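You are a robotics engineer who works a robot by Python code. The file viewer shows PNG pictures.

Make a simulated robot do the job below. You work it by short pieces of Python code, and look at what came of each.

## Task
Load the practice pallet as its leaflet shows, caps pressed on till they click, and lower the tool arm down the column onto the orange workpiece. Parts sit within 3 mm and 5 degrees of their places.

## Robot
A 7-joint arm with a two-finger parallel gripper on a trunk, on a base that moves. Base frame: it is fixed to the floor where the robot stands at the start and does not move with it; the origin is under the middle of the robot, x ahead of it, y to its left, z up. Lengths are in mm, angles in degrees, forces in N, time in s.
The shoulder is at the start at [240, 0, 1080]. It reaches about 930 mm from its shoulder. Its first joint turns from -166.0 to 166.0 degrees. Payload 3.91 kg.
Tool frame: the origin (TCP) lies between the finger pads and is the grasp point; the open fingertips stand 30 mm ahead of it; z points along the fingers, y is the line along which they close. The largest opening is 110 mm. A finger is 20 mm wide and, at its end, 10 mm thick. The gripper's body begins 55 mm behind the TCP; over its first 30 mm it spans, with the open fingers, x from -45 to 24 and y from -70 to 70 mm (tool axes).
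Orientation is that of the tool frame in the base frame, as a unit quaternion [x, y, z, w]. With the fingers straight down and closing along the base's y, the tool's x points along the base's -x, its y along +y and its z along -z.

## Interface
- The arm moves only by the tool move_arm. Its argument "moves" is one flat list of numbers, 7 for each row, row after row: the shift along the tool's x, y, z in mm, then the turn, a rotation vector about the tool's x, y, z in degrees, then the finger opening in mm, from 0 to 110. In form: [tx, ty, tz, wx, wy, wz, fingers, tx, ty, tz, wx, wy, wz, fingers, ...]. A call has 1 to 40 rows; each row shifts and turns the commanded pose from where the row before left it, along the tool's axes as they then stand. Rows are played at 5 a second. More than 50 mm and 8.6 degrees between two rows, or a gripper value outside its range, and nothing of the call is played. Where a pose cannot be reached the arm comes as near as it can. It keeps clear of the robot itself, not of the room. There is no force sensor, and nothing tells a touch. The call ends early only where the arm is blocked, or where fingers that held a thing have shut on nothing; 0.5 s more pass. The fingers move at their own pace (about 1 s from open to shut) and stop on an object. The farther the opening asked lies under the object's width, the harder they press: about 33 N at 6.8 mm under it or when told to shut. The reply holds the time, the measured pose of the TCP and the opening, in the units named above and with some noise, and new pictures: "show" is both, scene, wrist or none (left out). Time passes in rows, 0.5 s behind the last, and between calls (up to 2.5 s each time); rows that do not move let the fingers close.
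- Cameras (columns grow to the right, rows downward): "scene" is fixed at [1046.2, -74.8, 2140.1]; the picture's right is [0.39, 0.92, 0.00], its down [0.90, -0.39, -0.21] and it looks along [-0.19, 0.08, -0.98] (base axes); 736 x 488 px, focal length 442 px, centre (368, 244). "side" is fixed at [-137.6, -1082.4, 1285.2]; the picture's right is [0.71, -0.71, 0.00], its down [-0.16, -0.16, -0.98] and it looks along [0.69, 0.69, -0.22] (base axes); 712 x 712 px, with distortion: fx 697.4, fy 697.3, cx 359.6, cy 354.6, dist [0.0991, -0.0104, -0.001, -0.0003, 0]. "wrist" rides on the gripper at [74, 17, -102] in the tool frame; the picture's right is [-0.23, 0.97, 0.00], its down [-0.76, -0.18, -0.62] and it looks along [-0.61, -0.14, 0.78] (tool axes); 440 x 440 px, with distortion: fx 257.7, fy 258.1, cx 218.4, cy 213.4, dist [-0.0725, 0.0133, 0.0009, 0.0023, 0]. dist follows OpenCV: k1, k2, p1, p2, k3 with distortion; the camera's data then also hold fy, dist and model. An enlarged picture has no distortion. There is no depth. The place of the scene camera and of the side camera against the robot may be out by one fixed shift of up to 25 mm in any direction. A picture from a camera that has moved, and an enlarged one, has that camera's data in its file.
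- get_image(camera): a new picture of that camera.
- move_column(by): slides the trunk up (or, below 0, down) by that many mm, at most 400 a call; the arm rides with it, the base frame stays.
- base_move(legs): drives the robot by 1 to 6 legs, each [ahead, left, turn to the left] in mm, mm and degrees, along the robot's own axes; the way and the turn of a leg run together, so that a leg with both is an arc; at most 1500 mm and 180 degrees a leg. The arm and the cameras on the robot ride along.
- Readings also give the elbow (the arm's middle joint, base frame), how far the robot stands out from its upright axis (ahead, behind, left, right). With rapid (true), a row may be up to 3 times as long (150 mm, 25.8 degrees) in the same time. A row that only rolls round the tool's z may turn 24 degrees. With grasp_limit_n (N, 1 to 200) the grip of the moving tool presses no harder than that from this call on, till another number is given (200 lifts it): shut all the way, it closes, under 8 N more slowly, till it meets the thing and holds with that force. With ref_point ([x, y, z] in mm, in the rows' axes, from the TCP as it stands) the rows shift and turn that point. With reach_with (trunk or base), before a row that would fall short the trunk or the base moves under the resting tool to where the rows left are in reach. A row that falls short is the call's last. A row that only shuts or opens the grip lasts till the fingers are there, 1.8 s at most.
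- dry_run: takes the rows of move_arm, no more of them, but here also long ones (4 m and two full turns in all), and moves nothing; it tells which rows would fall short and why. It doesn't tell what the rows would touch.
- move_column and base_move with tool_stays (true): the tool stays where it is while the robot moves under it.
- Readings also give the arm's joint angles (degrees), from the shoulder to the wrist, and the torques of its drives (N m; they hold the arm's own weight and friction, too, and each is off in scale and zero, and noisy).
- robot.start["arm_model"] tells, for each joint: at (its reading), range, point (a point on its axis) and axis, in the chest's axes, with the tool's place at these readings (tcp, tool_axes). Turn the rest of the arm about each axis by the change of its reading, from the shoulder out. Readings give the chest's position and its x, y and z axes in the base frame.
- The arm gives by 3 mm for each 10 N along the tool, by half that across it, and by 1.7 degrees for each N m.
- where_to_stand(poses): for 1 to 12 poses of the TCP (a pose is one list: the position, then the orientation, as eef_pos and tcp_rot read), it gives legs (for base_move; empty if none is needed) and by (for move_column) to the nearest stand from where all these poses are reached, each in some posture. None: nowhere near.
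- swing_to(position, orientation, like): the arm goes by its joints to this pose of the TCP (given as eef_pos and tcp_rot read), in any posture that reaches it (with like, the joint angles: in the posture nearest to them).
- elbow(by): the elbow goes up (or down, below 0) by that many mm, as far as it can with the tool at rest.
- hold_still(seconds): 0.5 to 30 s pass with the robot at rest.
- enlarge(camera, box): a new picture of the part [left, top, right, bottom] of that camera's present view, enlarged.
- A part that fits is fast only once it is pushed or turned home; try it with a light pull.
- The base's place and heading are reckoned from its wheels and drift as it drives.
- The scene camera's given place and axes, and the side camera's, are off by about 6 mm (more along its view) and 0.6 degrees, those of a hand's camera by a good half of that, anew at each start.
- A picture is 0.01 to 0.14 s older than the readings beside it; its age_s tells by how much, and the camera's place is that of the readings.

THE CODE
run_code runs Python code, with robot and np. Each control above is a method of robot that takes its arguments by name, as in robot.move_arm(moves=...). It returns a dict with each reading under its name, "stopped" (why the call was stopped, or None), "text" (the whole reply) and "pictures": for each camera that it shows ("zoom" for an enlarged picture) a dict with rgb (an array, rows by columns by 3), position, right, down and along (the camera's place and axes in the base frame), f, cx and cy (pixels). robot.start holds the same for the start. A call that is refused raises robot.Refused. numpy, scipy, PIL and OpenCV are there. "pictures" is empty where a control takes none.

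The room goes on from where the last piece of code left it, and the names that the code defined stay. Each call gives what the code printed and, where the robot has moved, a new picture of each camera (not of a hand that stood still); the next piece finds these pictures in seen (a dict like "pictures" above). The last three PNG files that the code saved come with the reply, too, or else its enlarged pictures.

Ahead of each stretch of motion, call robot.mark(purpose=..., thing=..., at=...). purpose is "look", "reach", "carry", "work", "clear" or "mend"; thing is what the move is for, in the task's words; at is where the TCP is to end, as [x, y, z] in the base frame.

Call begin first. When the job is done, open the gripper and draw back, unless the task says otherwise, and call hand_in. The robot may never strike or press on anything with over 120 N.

Request:
begin()

```text
The code runs in /workdir/runs/start0.
time: 0.0
eef_pos: [410.2, -251.0, 1186.5]
tcp_rot: [0.0, 1.0, 0.0, 0.0]
opening: 110.1
joint angles: [-11.5, 112.2, 48.9, 117.3, 48.6, 111.5, 57.6]
joint torques: [0.83, 11.95, -6.72, -4.26, 0.01, -0.04, -0.07]
elbow: [564.7, 40.5, 1239.5]
trunk travel left (down, up): [-595.0, 87.0]
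robot x, y, heading: [0.8, -1.6, -0.1]
stands out: [641.0, 340.0, 340.0, 340.0]
chest position: [140.5, 0.9, 1079.8]
chest axes: [[1.0, 0.0, 0.0], [0.0, 1.0, 0.0], [0.0, 0.0, 1.0]]
at 0 s; pictures: scene, wrist, side
```

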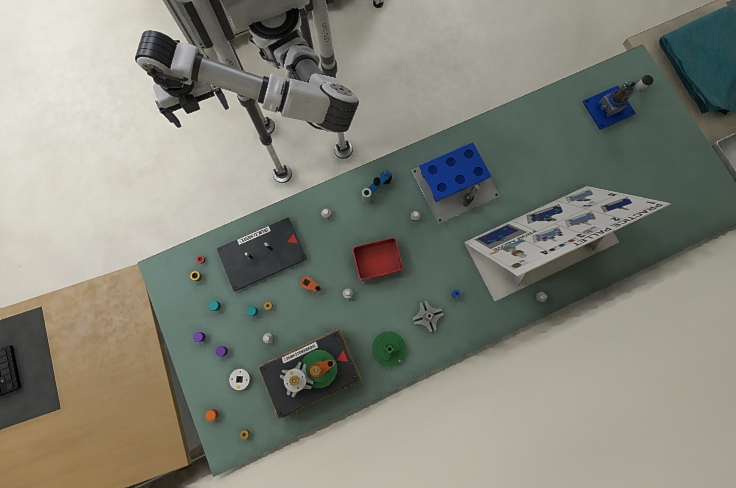

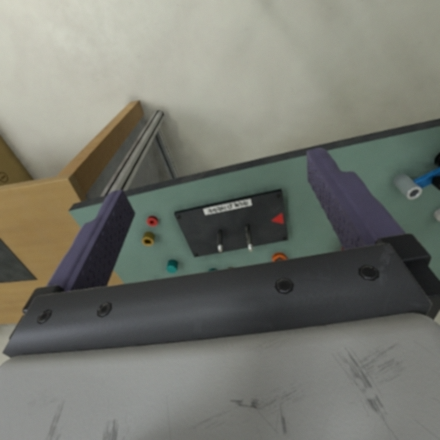

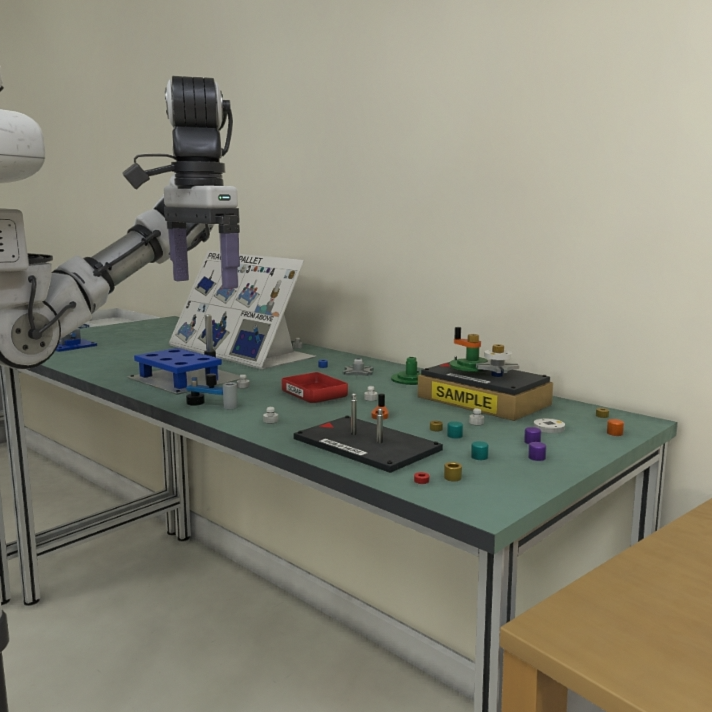

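```python
from PIL import Image
import cv2
def save(p,name):
    Image.fromarray(p['rgb'] if isinstance(p,dict) else p).save(name)
a=robot.enlarge(camera='side',box=[160,240,310,390]); save(a['pictures']['zoom'],'a.png')
b=robot.enlarge(camera='scene',box=[460,160,680,310]); save(b['pictures']['zoom'],'b.png')
c=robot.enlarge(camera='scene',box=[400,130,510,240]); save(c['pictures']['zoom'],'c.png')
print(a['text']); print({k:(v if k!='rgb' else v.shape) for k,v in a['pictures']['zoom'].items()})
print(robot.start['arm_model'])
print(robot.start.keys())
```

```text
4.76 times; it has an f, cx and cy of its own
{'position': array([ -137.6, -1082.4,  1285.2]), 'right': array([ 0.7067, -0.7075,  0.    ]), 'down': array([-0.1559, -0.1558, -0.9754]), 'along': array([ 0.6901,  0.6893, -0.2204]), 'f': 3320.2, 'cx': 944.9, 'cy': 543.4, 'age_s': 0.126, 'rgb': (712, 712, 3)}
{'at': [-11.5, 112.21, 48.95, 117.34, 48.62, 111.47, 57.59], 'range': [[-164.0, 164.0], [-66.0, 124.0], [-147.0, 147.0], [2.0, 147.0], [-164.0, 164.0], [-115.0, 115.0], [-172.0, 172.0]], 'point': [[100.0, 0.0, 100.0], [100.0, 0.0, 0.0], [198.0, 19.9, 40.8], [423.3, 38.7, 157.5], [392.7, -58.8, 221.5], [270.6, -251.0, 311.2], [270.5, -251.0, 241.2]], 'axis': [[0.0, 0.0, -1.0], [0.1995, -0.9799, 0.0], [0.9072, 0.1847, 0.378], [0.4103, -0.5867, -0.6981], [-0.4991, -0.7852, 0.3665], [0.8439, -0.5365, -0.0001], [-0.0003, -0.0004, -1.0]], 'slides': [False, False, False, False, False, False, False], 'tcp': [270.5, -251.1, 106.2], 'tool_axes': [[-1.0, 0.0006, 0.0003], [0.0006, 1.0, -0.0004], [-0.0003, -0.0004, -1.0]]}
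dict_keys(['stopped', 'text', 'time', 'eef_pos', 'tcp_rot', 'opening', 'joint angles', 'joint torques', 'elbow', 'trunk travel left (down, up)', 'robot x, y, heading', 'stands out', 'chest position', 'chest axes', 'pictures', 'arm_model'])
at 0 s; pictures: a.png, b.png, c.png
```

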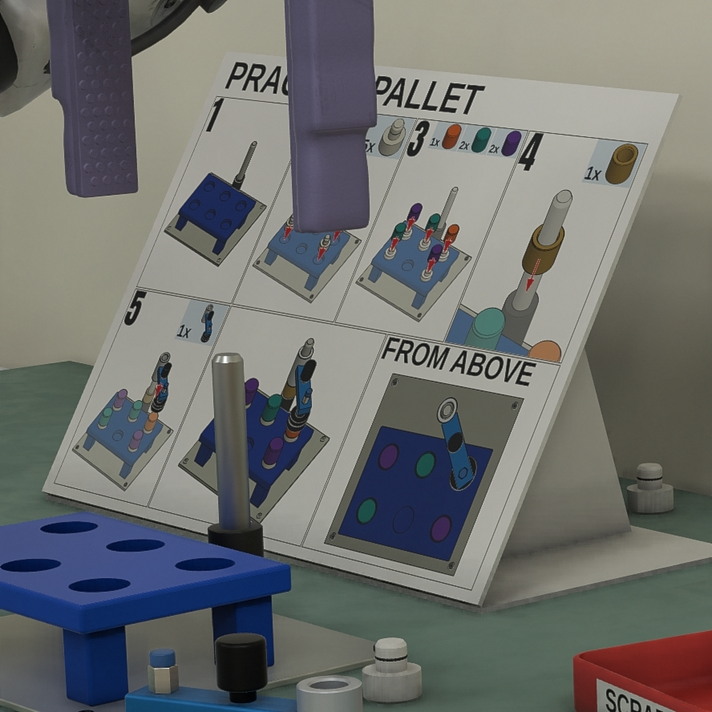

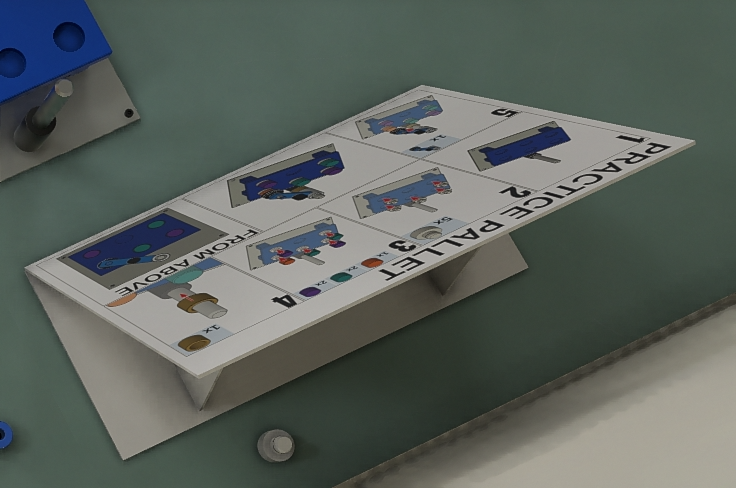

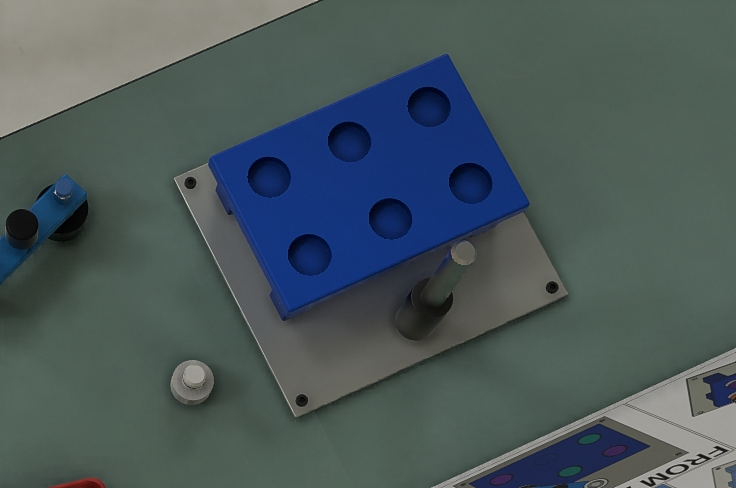

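```python
def zoom(cam,box,name=None):
    p=robot.enlarge(camera=cam,box=box)['pictures']['zoom']
    if name: save(p,name)
    return p
zoom('side',[228,258,303,333],'a.png')
zoom('side',[210,300,285,375],'b.png')
zoom('side',[168,280,243,355],'c.png')
```

```text
at 0 s; pictures: a.png, b.png, c.png
```

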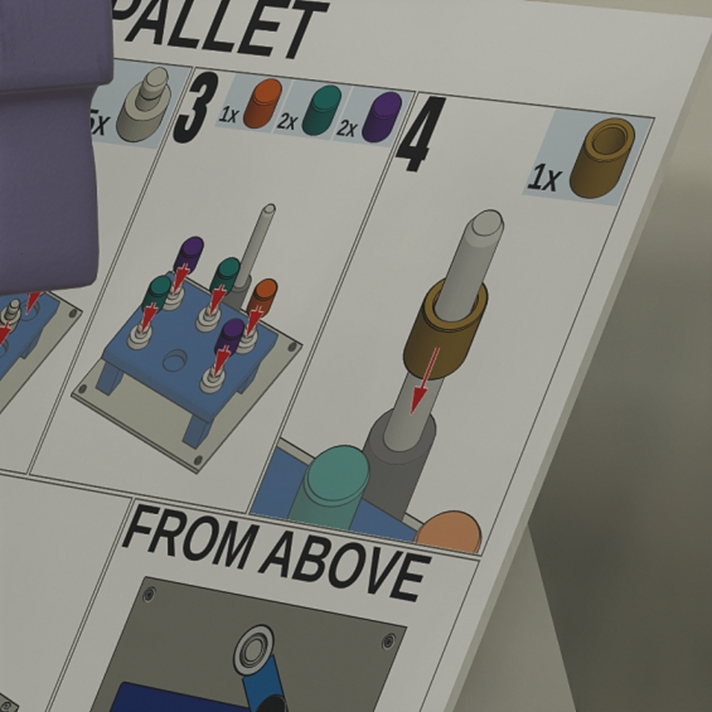

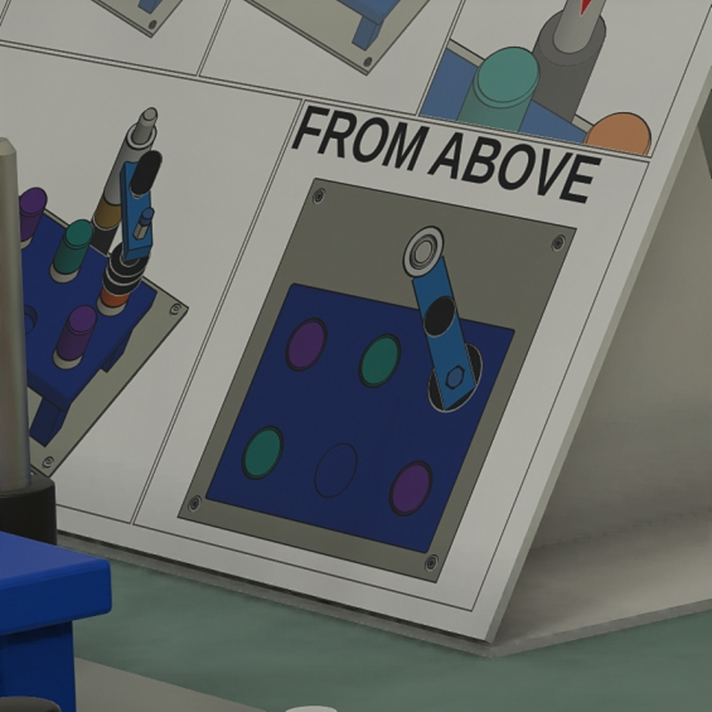

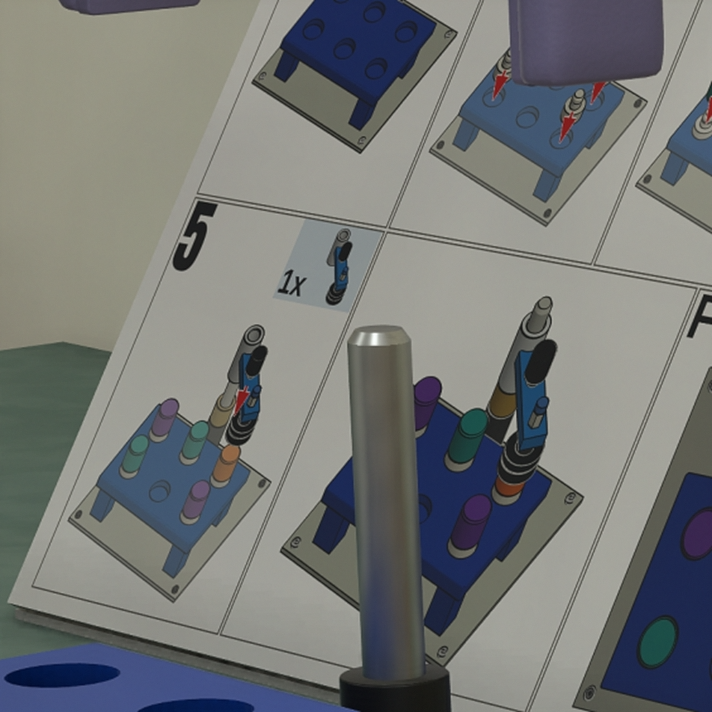

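```python
zoom('side',[400,385,520,505],'a.png')
zoom('side',[510,370,630,490],'b.png')
zoom('side',[170,325,290,445],'c.png')
```

```text
at 0 s; pictures: a.png, b.png, c.png
```

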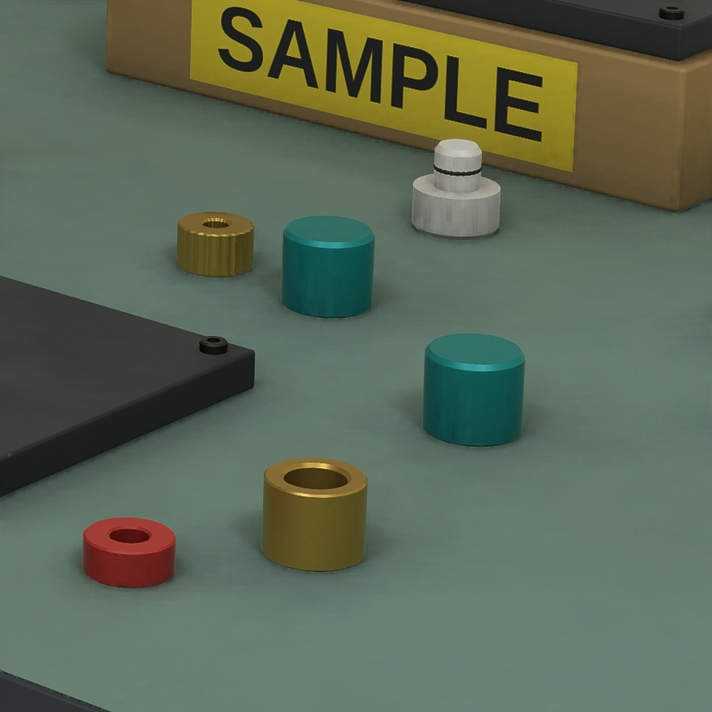

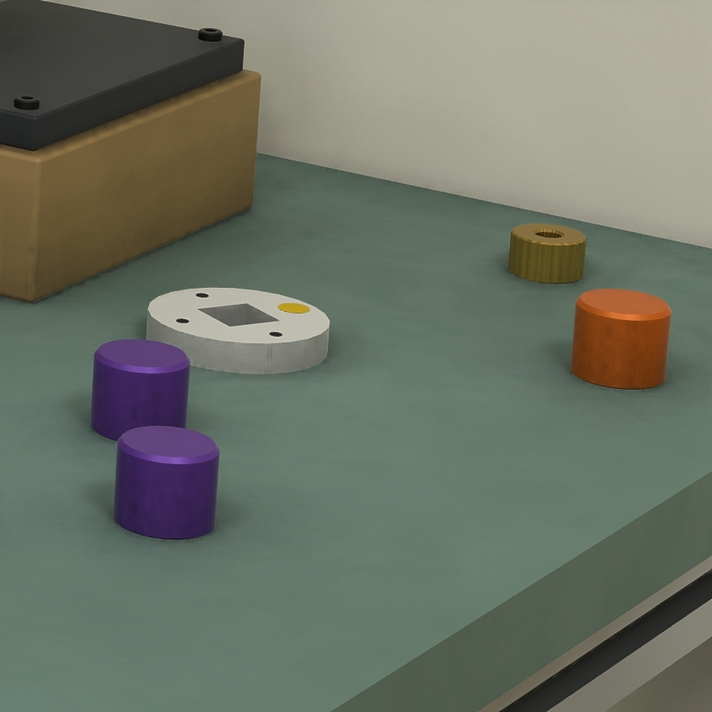

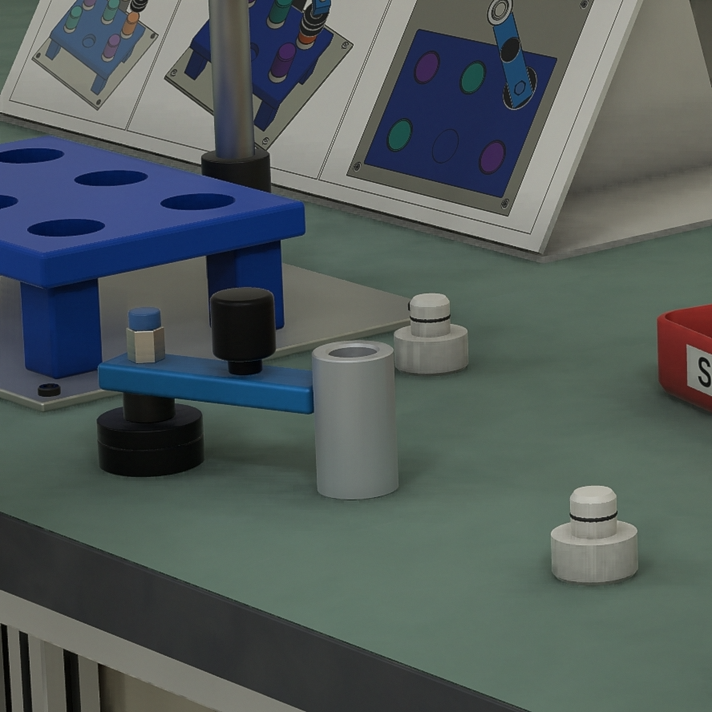

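```python
zoom('scene',[170,240,350,360],'a.png')
zoom('scene',[180,330,360,450],'b.png')
zoom('scene',[300,160,480,320],'c.png')
```

```text
at 0 s; pictures: a.png, b.png, c.png
```

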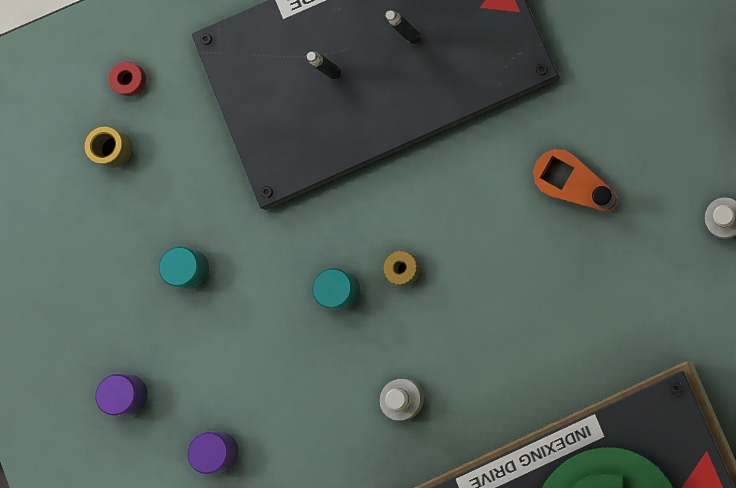

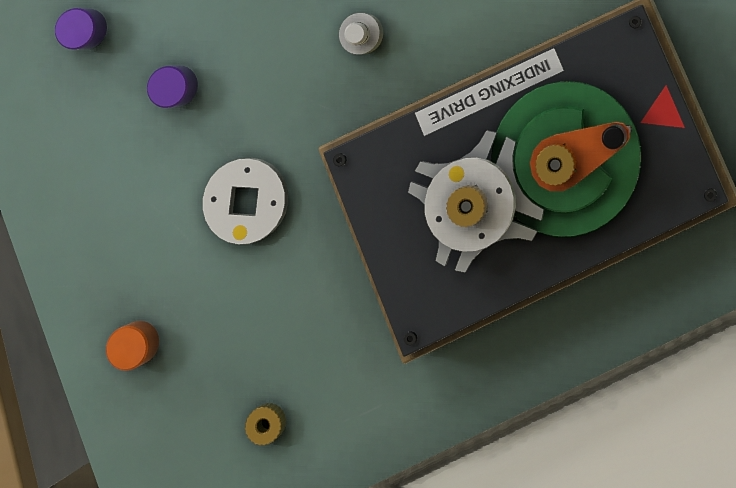

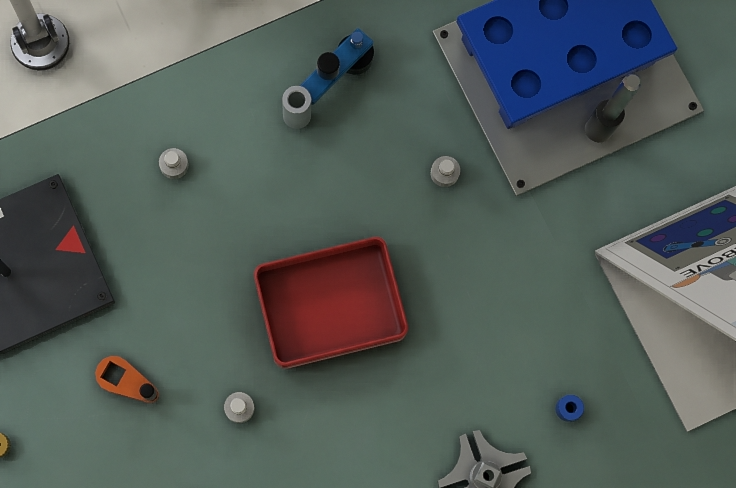

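```python
from scipy.spatial.transform import Rotation as Rot
def ray(p,u,v):
    if 'dist' in p and p['dist'] is not None:
        K=np.array([[p['f'],0,p['cx']],[0,p.get('fy',p['f']),p['cy']],[0,0,1.]])
        x,y=cv2.undistortPoints(np.array([[[u,v]]],float),K,np.array(p['dist'],float))[0,0]
    else:
        x=(u-p['cx'])/p['f']; y=(v-p['cy'])/p['f']
    d=x*np.array(p['right'])+y*np.array(p['down'])+np.array(p['along'])
    return np.array(p['position'],float), d/np.linalg.norm(d)
def proj(p,X):
    d=np.array(X,float)-np.array(p['position'])
    c=np.stack([d@np.array(p['right']),d@np.array(p['down']),d@np.array(p['along'])],-1)
    x=c[...,0]/c[...,2]; y=c[...,1]/c[...,2]
    if 'dist' in p and p['dist'] is not None:
        k1,k2,p1,p2,k3=p['dist']; r2=x*x+y*y; s=1+k1*r2+k2*r2*r2+k3*r2**3
        x,y=x*s+2*p1*x*y+p2*(r2+2*x*x), y*s+p1*(r2+2*y*y)+2*p2*x*y
    return np.stack([x*p['f']+p['cx'], y*p.get('fy',p['f'])+p['cy']],-1)
def tri(*rs):
    A=np.zeros((3,3));b=np.zeros(3)
    for o,d in rs:
        M=np.eye(3)-np.outer(d,d);A+=M;b+=M@o
    X=np.linalg.solve(A,b)
    return X,[float(np.linalg.norm(np.cross(X-o,d))) for o,d in rs]
def onz(p,u,v,z):
    o,d=ray(p,u,v); return o+d*(z-o[2])/d[2]
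S0=robot.start['pictures']
for k in S0: print(k,{a:(b if a!='rgb' else b.shape) for a,b in S0[k].items()})
pts={'s1':((326,212),(270,408)),'s2':((415,214),(243,376)),'s3':((348,293),(370,387)),'s4':((267,338),(477,409)),'s5':((544,297),(297,339)),
't1':((213.5,305),(480,444)),'t2':((251,310),(455,424)),'p1':((198.5,337),(538,444)),'p2':((221.5,351),(533,430)),'o':((210.5,415),(616,421)),'sl':((195,275.5),(453,465)),'col':((478,187),(208,315)),'hub':((367,192.5),(230,384))}
P0={}
for k,(a,b) in pts.items():
    X,e=tri(ray(S0['scene'],*a),ray(S0['side'],*b)); P0[k]=X; print(k,X.round(1),np.round(e,1))
```

```text
scene {'position': array([1046.2,  -74.8, 2140.1]), 'right': array([0.3937, 0.9192, 0.    ]), 'down': array([ 0.8989, -0.385 , -0.2089]), 'along': array([-0.192 ,  0.0823, -0.9779]), 'f': 441.5, 'cx': 368.0, 'cy': 244.0, 'age_s': 0.098, 'rgb': (488, 736, 3)}
wrist {'position': array([ 335. , -233.7, 1288.3]), 'right': array([ 2.268e-01,  9.739e-01, -6.000e-04]), 'down': array([ 0.7621, -0.177 ,  0.6227]), 'along': array([ 0.6064, -0.1416, -0.7824]), 'f': 257.7, 'cx': 218.4, 'cy': 213.4, 'fy': 258.1, 'dist': array([-0.0725,  0.0133,  0.0009,  0.0023,  0.    ]), 'model': 'radial', 'age_s': 0.097, 'rgb': (440, 440, 3)}
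side {'position': array([ -137.6, -1082.4,  1285.2]), 'right': array([ 0.7067, -0.7075,  0.    ]), 'down': array([-0.1559, -0.1558, -0.9754]), 'along': array([ 0.6901,  0.6893, -0.2204]), 'f': 697.4, 'cx': 359.6, 'cy': 354.6, 'fy': 697.3, 'dist': array([ 0.0991, -0.0104, -0.001 , -0.0003,  0.    ]), 'model': 'radial', 'age_s': 0.126, 'rgb': (712, 712, 3)}
s1 [660.2 -43.5 885. ] [2.5 2.5]
s2 [769.2 195.6 885.4] [2.6 2.6]
s3 [906.3 -75.3 885.7] [2.8 2.8]
s4 [ 934.6 -331.6  886.6] [0.7 0.7]
s5 [1133.2  433.4  884.8] [6. 6.]
t1 [ 789.3 -440.8  881.2] [0.2 0.2]
t2 [ 844.1 -347.6  881.3] [0.2 0.2]
p1 [ 857.1 -508.4  881.6] [0.5 0.5]
p2 [ 918.  -462.2  880.1] [0.3 0.3]
o [1064.7 -543.4  882.5] [0.2 0.2]
sl [ 687.7 -462.8  878.6] [0. 0.]
col [ 791.9  359.6 1003.2] [3.9 3.9]
hub [659.8  88.2 908.1] [2. 2.]
at 0 s; pictures: none, as the robot has not moved
```

```python
Z={}
Z['pal_side']=zoom('side',[125,300,245,420],'a.png')
Z['pal_scene']=zoom('scene',[395,140,517,225],'b.png')
Z['base']=zoom('scene',[120,0,420,200],'c.png')
for uv in [(138,262),(641,45),(213,476)]:
    print(onz(S0['scene'],*uv,857))
for uv in [(495,533),(677,422),(20,366)]:
    print(onz(S0['side'],*uv,857))
```

```text
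[ 577.33762514 -611.04822307  857.        ]
[ 532.63015826 1121.87784599  857.        ]
[1213.87487821 -597.0645489   857.        ]
[ 582.42980321 -612.15258106  857.        ]
[1217.54623423 -591.78039542  857.        ]
[498.62263771 773.40346469 857.        ]
at 0 s; pictures: a.png, b.png, c.png
```

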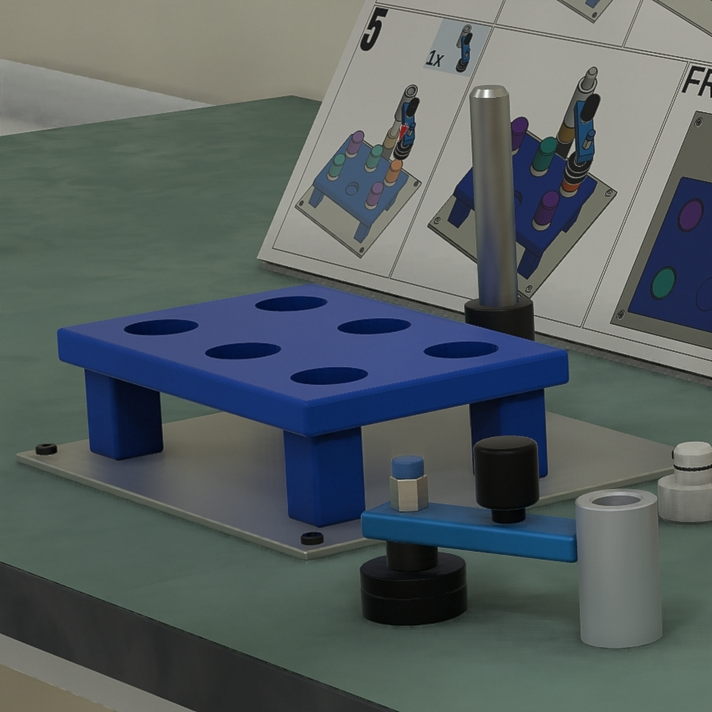

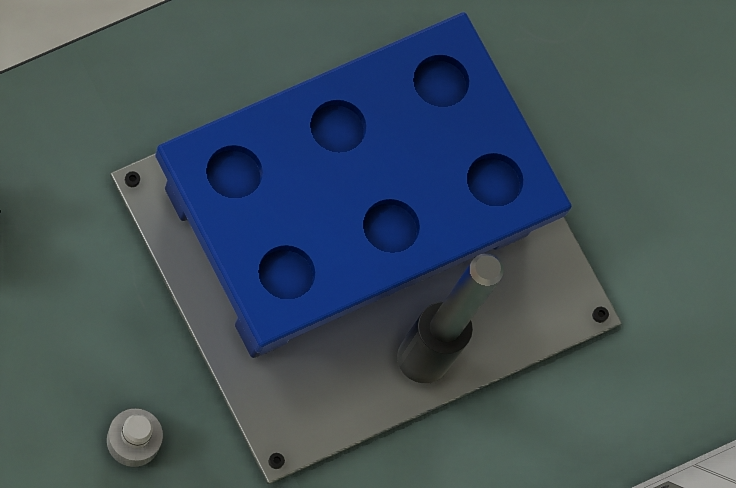

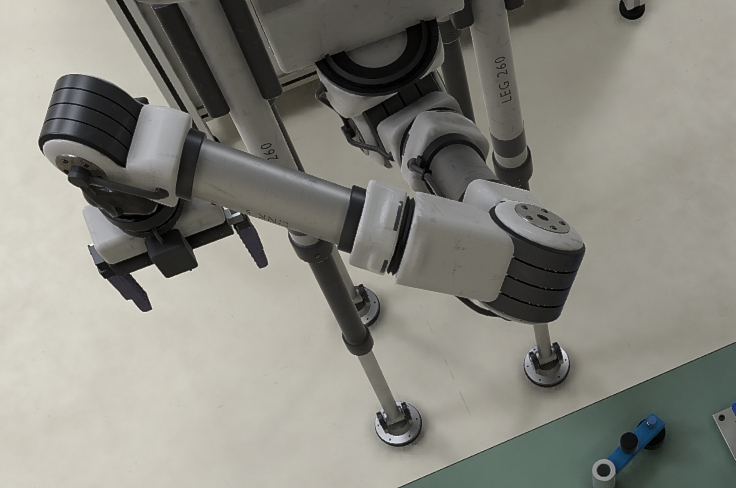

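```python
a=Z['pal_scene'];b=Z['pal_side']
cor={'nR':((234,171.5),(328.5,375.5)),'nM':((338,126),(243,350.5)),'nL':((441,81),(161,327)),'fR':((286.5,272),(461,349.5)),'fM':((391,225.5),(374,326)),'fL':((495,179.5),(291.5,303.5)),'col':((486,269),(489,87)),
'screw1':((132,178.5),(312.5,535)),'corner':((111,173.5),(306,554)),'s2':((137,429),(693,446))}
for k,(u,v) in cor.items():
    X,e=tri(ray(a,*u),ray(b,*v)); P0[k]=X; print(k,X.round(1),np.round(e,1))
for i in range(6):
    r=robot.get_image(camera='wrist'); print(r.keys() if i==0 else '', r.get('eef_pos'), r['pictures']['wrist']['position'], r['pictures']['wrist']['along'])
print(r['text'])
```

```text
nR [672.2 293.6 914.4] [3.7 3.7]
nM [670.5 353.5 914.5] [3.9 3.9]
nL [668.7 413.4 914.4] [4.3 4.3]
fR [732.  295.2 914.6] [3.6 3.6]
fM [730.2 355.1 914.6] [3.9 3.9]
fL [728.5 415.1 914.6] [4.1 4.1]
col [ 790.1  355.7 1004.7] [4.2 4.2]
screw1 [639.6 256.5 865. ] [3.4 3.4]
corner [631.5 248.3 861. ] [3.3 3.3]
s2 [771.3 197.3 886.3] [3.8 3.8]
dict_keys(['stopped', 'text', 'taken', 'pictures']) None [ 335.  -233.7 1288.3] [ 0.6064 -0.1416 -0.7824]
 None [ 335.  -233.7 1288.3] [ 0.6064 -0.1416 -0.7824]
 None [ 335.  -233.7 1288.3] [ 0.6064 -0.1416 -0.7824]
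 None [ 335.  -233.7 1288.3] [ 0.6064 -0.1416 -0.7824]
 None [ 335.  -233.7 1288.3] [ 0.6064 -0.1416 -0.7824]
 None [ 335.  -233.7 1288.3] [ 0.6064 -0.1416 -0.7824]
taken
at 0 s; pictures: none, as the robot has not moved
```

```python
Z['lf_scene']=zoom('scene',[450,170,690,330],'a.png')
Z['lf_side']=zoom('side',[160,230,340,410],'b.png')
zoom('scene',[556,20,736,180],'c.png')
```

```text
at 0 s; pictures: a.png, b.png, c.png
```

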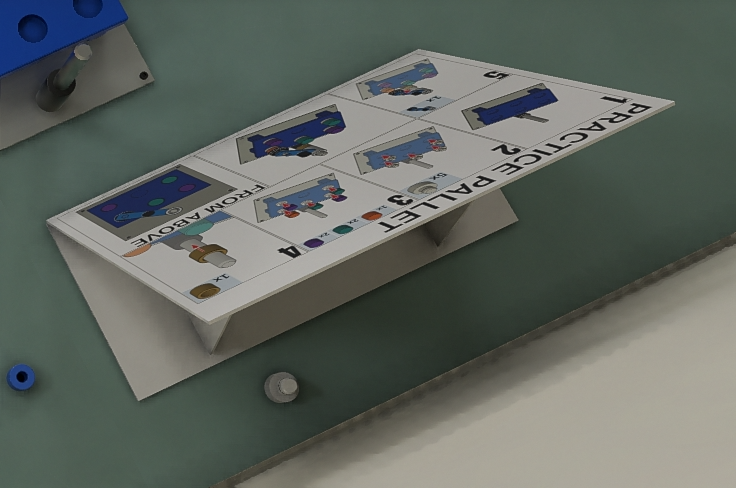

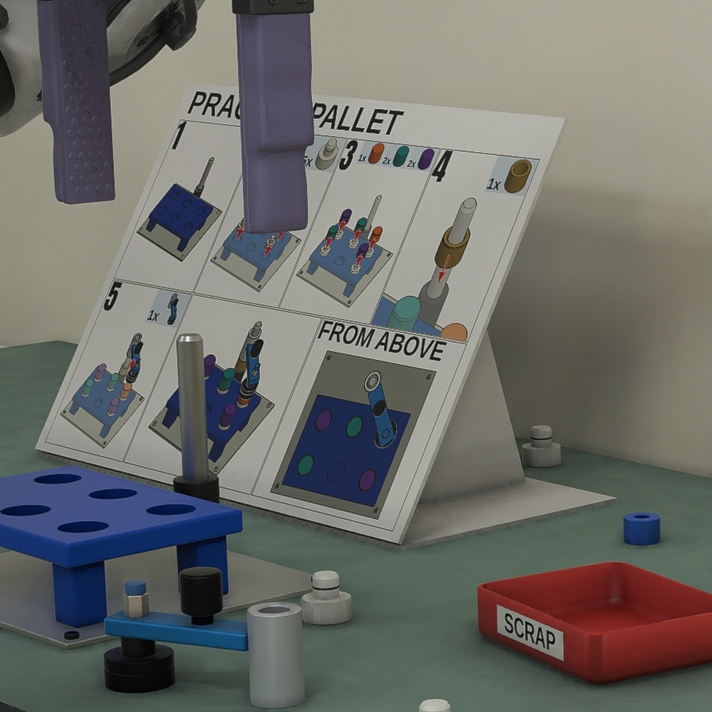

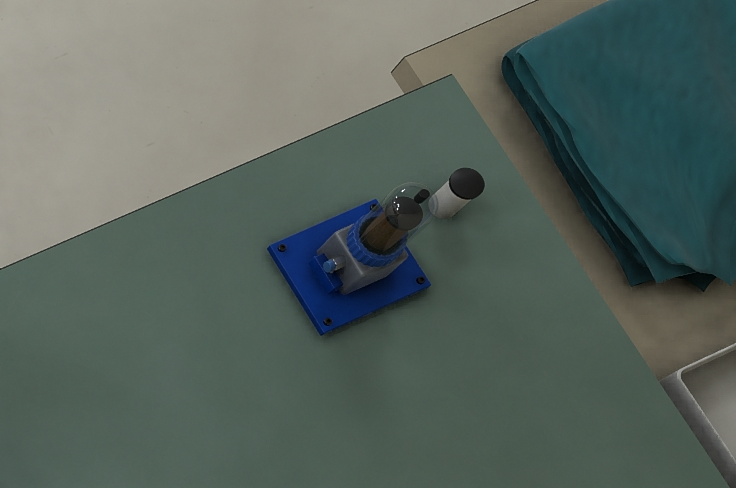

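```python
a=Z['lf_scene'];b=Z['lf_side']
cor={'LtopR':((209,321),(566,118)),'LtopL':((674,102),(190,85)),'LbotR':((47,221),(397,542)),'LbotL':((419,49),(36,448)),'LfootR':((138,400),(616,497)),'Lrib':((212,353),(526,482)),'s5':((289,386),(541,427)),'blue':((21,376),(642,516))}
for k,(u,v) in cor.items():
    X,e=tri(ray(a,*u),ray(b,*v)); P0[k]=X; print(k,X.round(1),np.round(e,1))
print(onz(a,211,487,857),onz(a,735,232,857))
print(onz(b,711,476,857),onz(b,560,443,857))
zoom('side',[330,320,450,440],'a.png')
zoom('scene',[330,270,510,400],'b.png')
Z['g0_side']=zoom('side',[90,60,330,300],'c.png')
```

```text
LtopR [1049.3  303.  1124.6] [3.2 3.2]
LtopL [1037.1  722.1 1122.8] [5. 5.]
LbotR [900.9 300.3 864.8] [4.3 4.3]
LbotL [887.8 718.2 865.2] [5.3 5.3]
LfootR [1090.6  304.3  863.3] [4.1 4.1]
Lrib [1079.2  388.4  862.5] [3.1 3.1]
s5 [1132.7  432.2  887.8] [4.8 4.8]
blue [1027.5  209.   876.5] [3.2 3.2]
[1193.13777621  329.5708351   857.        ] [1176.76593262  910.28437527  857.        ]
[1201.96712125  333.01052738  857.        ] [1201.30309793  499.5917677   857.        ]
at 0 s; pictures: a.png, b.png, c.png
```

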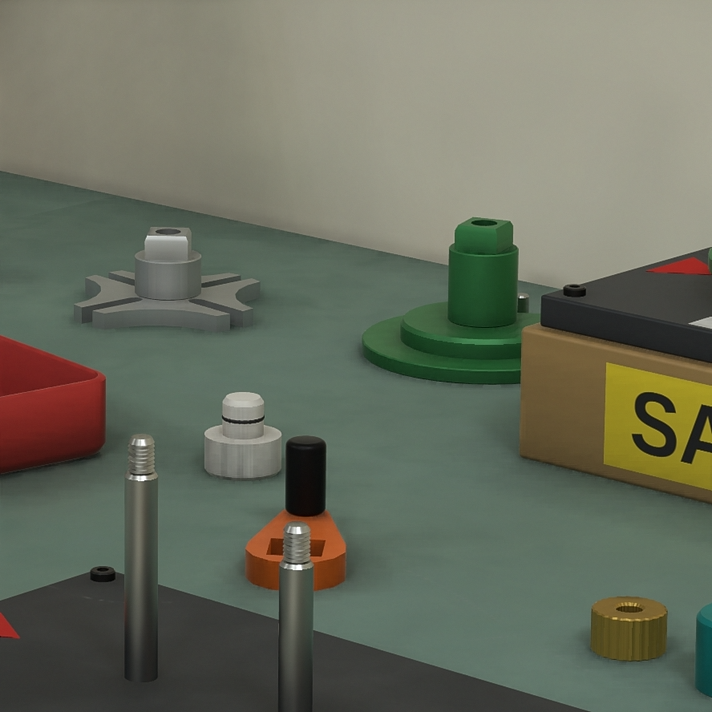

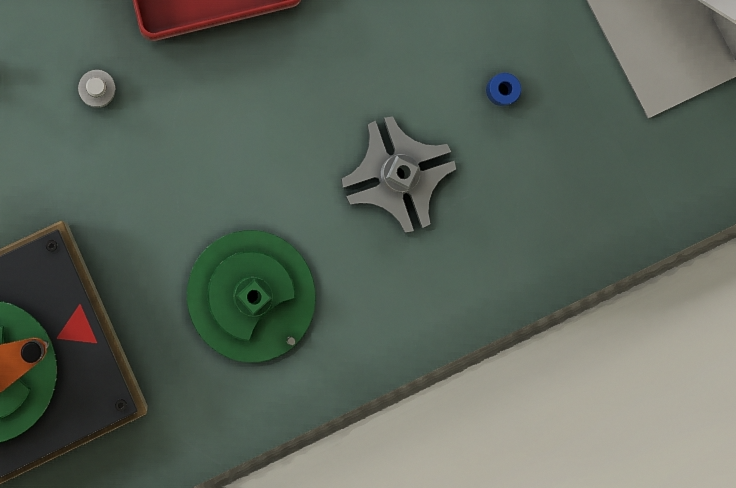

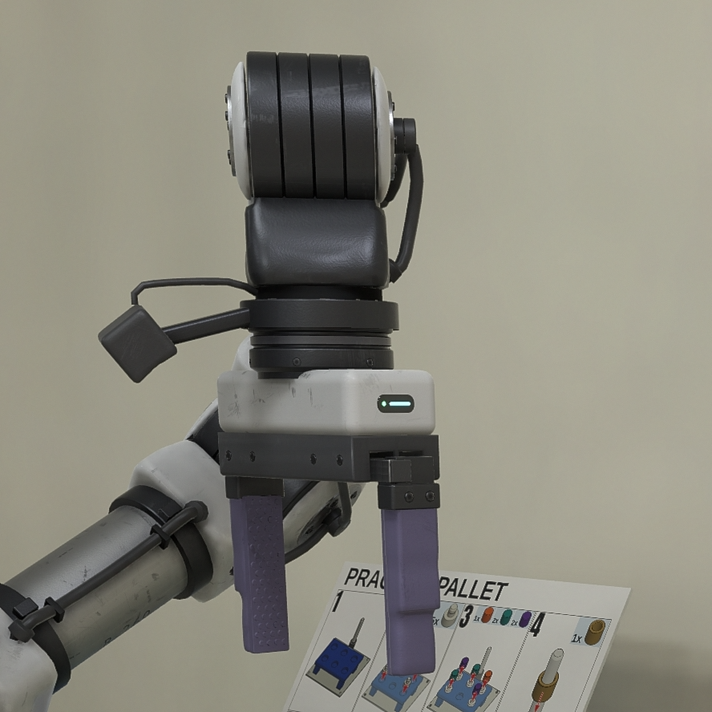

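```python
def zoom_at(cam,X,size,name=None,ref=None):
    p=ref if ref is not None else (S0[cam] if cam!='wrist' else robot.get_image(camera='wrist')['pictures']['wrist'])
    u,v=proj(p,X); H,W=p['rgb'].shape[:2]
    w=size*W/H; h=size
    l=min(max(u-w/2,0),W-w); t=min(max(v-h/2,0),H-h)
    return zoom(cam,[int(round(l)),int(round(t)),int(round(l+w)),int(round(t+h))],name)
z=zoom_at('side',P0['s1']-[0,0,12],36,'a.png')
Z['wall']=zoom('side',[150,470,390,710],'b.png')
z=zoom_at('side',[645,125,890],70,'c.png')
a=Z['lf_scene']
for zz in (0,80): print(onz(a,232,487,zz),onz(a,735,246,zz))
```

```text
[1304.18028889  629.7759918     0.        ] [1283.87569076 1555.86765428    0.        ]
[1294.53661658  603.43793313   80.        ] [1274.99103338 1494.91096424   80.        ]
at 0 s; pictures: a.png, b.png, c.png
```

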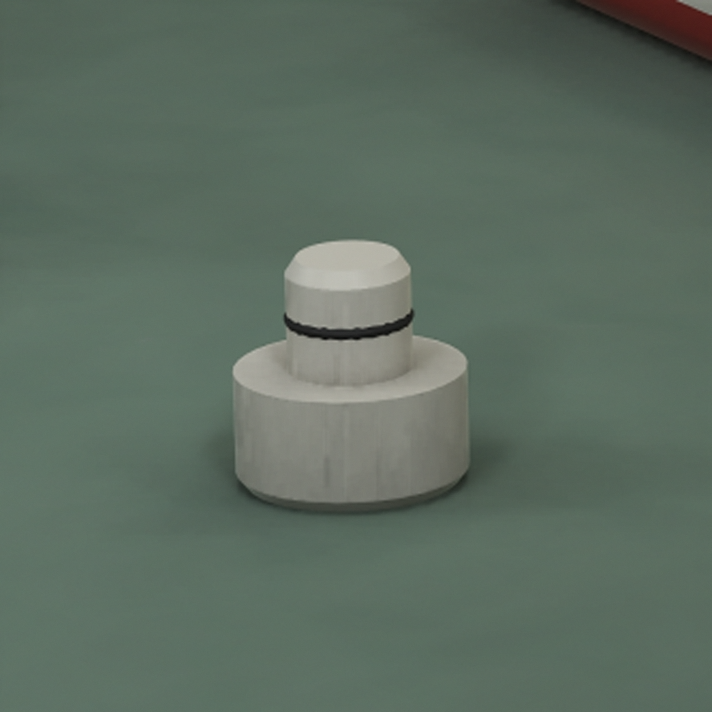

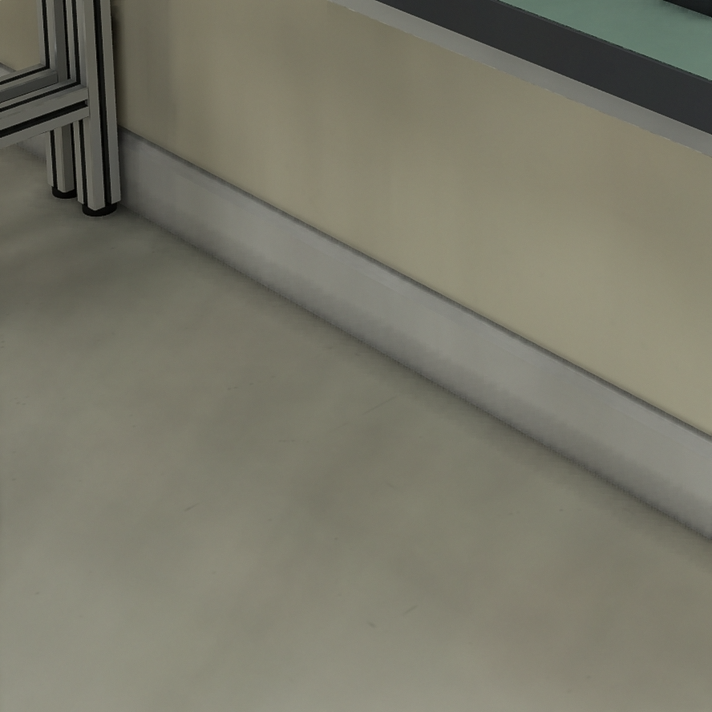

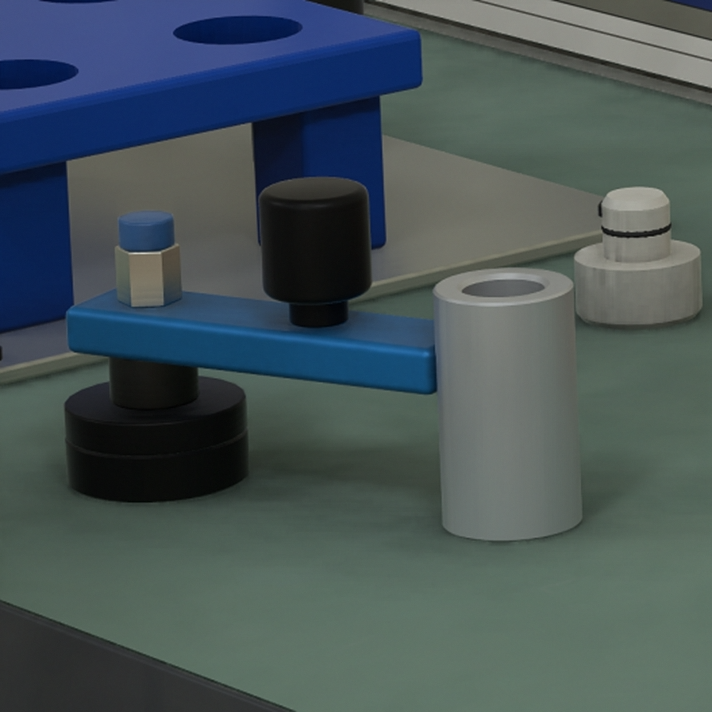

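```python
from scipy.optimize import least_squares
from scipy.ndimage import map_coordinates, gaussian_filter
from scipy.spatial import ConvexHull
def circ(C,r,ax=(0,0,1),n=96):
    ax=np.array(ax,float);ax/=np.linalg.norm(ax)
    e1=np.cross([0,1,0],ax);e1/=np.linalg.norm(e1);e2=np.cross(ax,e1)
    t=np.linspace(0,2*np.pi,n,endpoint=False)
    return np.array(C)+r*(np.outer(np.cos(t),e1)+np.outer(np.sin(t),e2))
def outline(p,X,model,ax=(0,0,1),n=160):
    ax=np.array(ax,float);ax/=np.linalg.norm(ax)
    hs=[]
    for piece in model:
        q=np.vstack([proj(p,circ(np.array(X)+ax*z,r,ax)) for r,z in piece]); h=ConvexHull(q); hs.append((q[h.vertices],h.equations))
    P=[];N=[]
    for i,(v,eq) in enumerate(hs):
        v2=np.vstack([v,v[:1]]); d=np.diff(v2,axis=0); L=np.linalg.norm(d,axis=1); s=np.r_[0,np.cumsum(L)]
        t=np.linspace(0,s[-1],n,endpoint=False); k=np.searchsorted(s,t,side='right')-1
        q=v2[k]+d[k]*((t-s[k])/L[k])[:,None]; nn=np.c_[d[k,1],-d[k,0]]/L[k][:,None]
        keep=np.ones(n,bool)
        for j,(v_,eq_) in enumerate(hs):
            if j!=i: keep&=((q@eq_[:,:2].T+eq_[:,2]).max(1)>1.0)
        P.append(q[keep]);N.append(nn[keep])
    return np.vstack(P),np.vstack(N)
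def edges(img,P,N,w):
    t=np.arange(-w,w+0.01,0.25); Q=P[:,None,:]+t[None,:,None]*N[:,None,:]
    V=np.stack([map_coordinates(img[...,c],[Q[...,1]-0.5,Q[...,0]-0.5],order=1,mode='nearest') for c in range(img.shape[2])],-1)
    G=np.linalg.norm(V[:,4:]-V[:,:-4],axis=2); tt=t[2:-2]
    k=(G*np.exp(-0.5*(tt/(w*1.2))**2)).argmax(1); g=G[np.arange(len(P)),k]
    H,W=img.shape[:2]; ok=(k>0)&(k<len(tt)-1)&(P[:,0]>3)&(P[:,0]<W-3)&(P[:,1]>3)&(P[:,1]<H-3)
    return tt[k],g*ok
def fit2d(p,X,model,ax=(0,0,1),ws=(14,8,4,3),scale=True,mask=None,d0=(0,0),sig=1.0,gmin=2.0):
    img=gaussian_filter(p['rgb'].astype(float),(sig,sig,0))
    # colour edges count more than brightness edges (shadows)
    Y=img.mean(2,keepdims=True); img=np.concatenate([Y,2.0*(img-Y)],2)
    P0_,N=outline(p,X,model,ax); c=proj(p,X); x=np.array([d0[0],d0[1],0.])
    for w in ws:
        P=c+x[:2]+(P0_-c)*(1+x[2]); t,g=edges(img,P,N,w); ok=g>gmin
        if mask is not None: ok&=mask(P,N)
        A=np.c_[N,((P0_-c)*N).sum(1)*(1 if scale else 0)][ok]; b=t[ok]; w0=np.sqrt(np.minimum(g[ok],12)/12); wt=w0.copy()
        for it in range(12):
            dx=np.linalg.lstsq(A*wt[:,None],b*wt,rcond=None)[0]; r=b-A@dx; s=max(0.3,1.2*np.median(abs(r))); wt=w0/np.sqrt(1+(r/s)**4)
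        x+=dx; E=(P+N*t[:,None])[ok]
    P=c+x[:2]+(P0_-c)*(1+x[2])
    return dict(uv=c+x[:2],scale=1+x[2],res=float(np.median(abs(r))),n=int((abs(r)<1.5).sum()),P=P,E=E,p=p,d=x[:2].copy())
def tile(fs,name,sz=300,cols=4,margin=1.35):
    ims=[]
    for f in fs:
        P=f['P']; c=(P.max(0)+P.min(0))/2; h=(P.max(0)-P.min(0)).max()*margin/2; k=sz/(2*h)
        M=np.array([[k,0,(0.5-c[0]+h)*k-0.5],[0,k,(0.5-c[1]+h)*k-0.5]])
        im=cv2.warpAffine(np.ascontiguousarray(f['p']['rgb']),M,(sz,sz),flags=cv2.INTER_CUBIC)
        for q in ((P-c+h)*k-0.5)[::2]: cv2.circle(im,(int(round(q[0]*16)),int(round(q[1]*16))),8,(255,0,0),-1,cv2.LINE_AA,4)
        cv2.putText(im,f.get('name',''),(3,14),0,0.5,(255,255,0),1); ims.append(im)
    cols=min(cols,len(ims))
    while len(ims)%cols: ims.append(np.zeros_like(ims[0]))
    save(np.vstack([np.hstack(ims[i:i+cols]) for i in range(0,len(ims),cols)]),name)
# models: origin = middle of the top face
MOD={'stud':[[(5.8,0),(7,-2.2),(7,-14)],[(13,-14),(13,-26.5),(11.8,-28)]],
     'cap':[[(12,0),(13,-1.2),(13,-22)]],'sl':[[(11.5,0),(12,-0.5),(12,-21)]],'pocket':[[(13.5,0)]]}
kind={k:'stud' for k in ['s1','s2','s3','s4','s5']};kind.update({k:'cap' for k in ['t1','t2','p1','p2','o']});kind['sl']='sl';kind.update({k:'pocket' for k in ['nR','nM','nL','fR','fM','fL']})
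F0={}
for cam,size in (('side',60),('scene',50)):
    fs=[]
    for k in kind:
        p=zoom_at(cam,P0[k],size); f=fit2d(p,P0[k],MOD[kind[k]],ws=(30,24,16,8,4,3),scale=False,sig=1.5)
        f=fit2d(p,P0[k],MOD[kind[k]],ws=(8,5,3),d0=f['d'],sig=1.5); f['name']=k; F0[cam,k]=f; fs.append(f)
        print(cam,k,p['f'],f['d'].round(1),round(f['scale'],3),round(f['res'],2),f['n'])
    tile(fs,cam+'.png')
```

```text
side s1 8293.9 [-13.   -6.8] 0.986 0.49 118
side s2 8282.9 [-15.4  -6.6] 0.983 0.48 145
side s3 8271.9 [-6.6 -4.5] 0.983 0.44 128
side s4 8293.9 [-0.1  3.1] 0.983 0.39 134
side s5 8271.9 [-17.5  -4.9] 0.974 0.45 144
side t1 8304.9 [ 1.6 -2.4] 1.069 0.18 160
side t2 8282.9 [ 1.6 -5.9] 1.069 0.19 160
side p1 8304.9 [-1.4  4.6] 1.071 0.22 160
side p2 8304.9 [ 1.9 -6.9] 1.071 0.19 129
numpy/_core/fromnumeric.py:3860: RuntimeWarning: Mean of empty slice.
  return _methods._mean(a, axis=axis, dtype=dtype,
numpy/_core/_methods.py:144: RuntimeWarning: invalid value encountered in scalar divide
  ret = ret.dtype.type(ret / rcount)
side o 8349.3 [-4.8  1.6] 1.069 0.18 160
side sl 8304.9 [9.6 0. ] 1.028 0.5 97
side nR 8304.9 [-16.9  -5.8] 1.076 0.2 160
side nM 8327.1 [-19.   -6.3] 1.075 0.19 160
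side nL 8327.1 [-20.2  -7.4] 1.074 0.14 160
side fR 8293.9 [-17.3  -5.3] 1.073 0.16 160
side fM 8316.0 [-18.5  -6.4] 1.071 0.2 160
side fL 8316.0 [-20.   -6.9] 1.071 0.23 160
scene s1 4309.5 [-7.8  1.4] 0.953 0.53 91
scene s2 4276.0 [-0.4  7.7] 1.066 0.22 157
scene s3 4309.5 [-9.1  7.5] 1.067 0.23 141
scene s4 4276.0 [-8.5  5.2] 0.989 0.55 98
scene s5 4309.5 [-0.2 14. ] 1.065 0.18 157
scene t1 4309.5 [-27.1  -1.4] 1.001 0.21 82
scene t2 4276.0 [0.5 9.1] 1.067 0.04 154
scene p1 4309.5 [-5.  -1.1] 1.066 0.16 159
scene p2 4309.5 [-34.2   4.8] 1.01 0.07 74
scene o 4309.5 [0.5 7.4] 1.068 0.21 160
scene sl 4276.0 [-2.7  1.1] 1.086 0.24 153
scene nR 4276.0 [-2.2 12.8] 1.069 0.04 160
scene nM 4276.0 [-2.7 13.3] 1.068 0.19 160
scene nL 4276.0 [-2.8 14. ] 1.069 0.2 160
scene fR 4276.0 [-2.7 12.6] 1.069 0.19 160
scene fM 4309.5 [-2.4 13.3] 1.069 0.2 160
scene fL 4309.5 [-2.9 14. ] 1.069 0.22 160
at 0 s; pictures: side.png, scene.png
```

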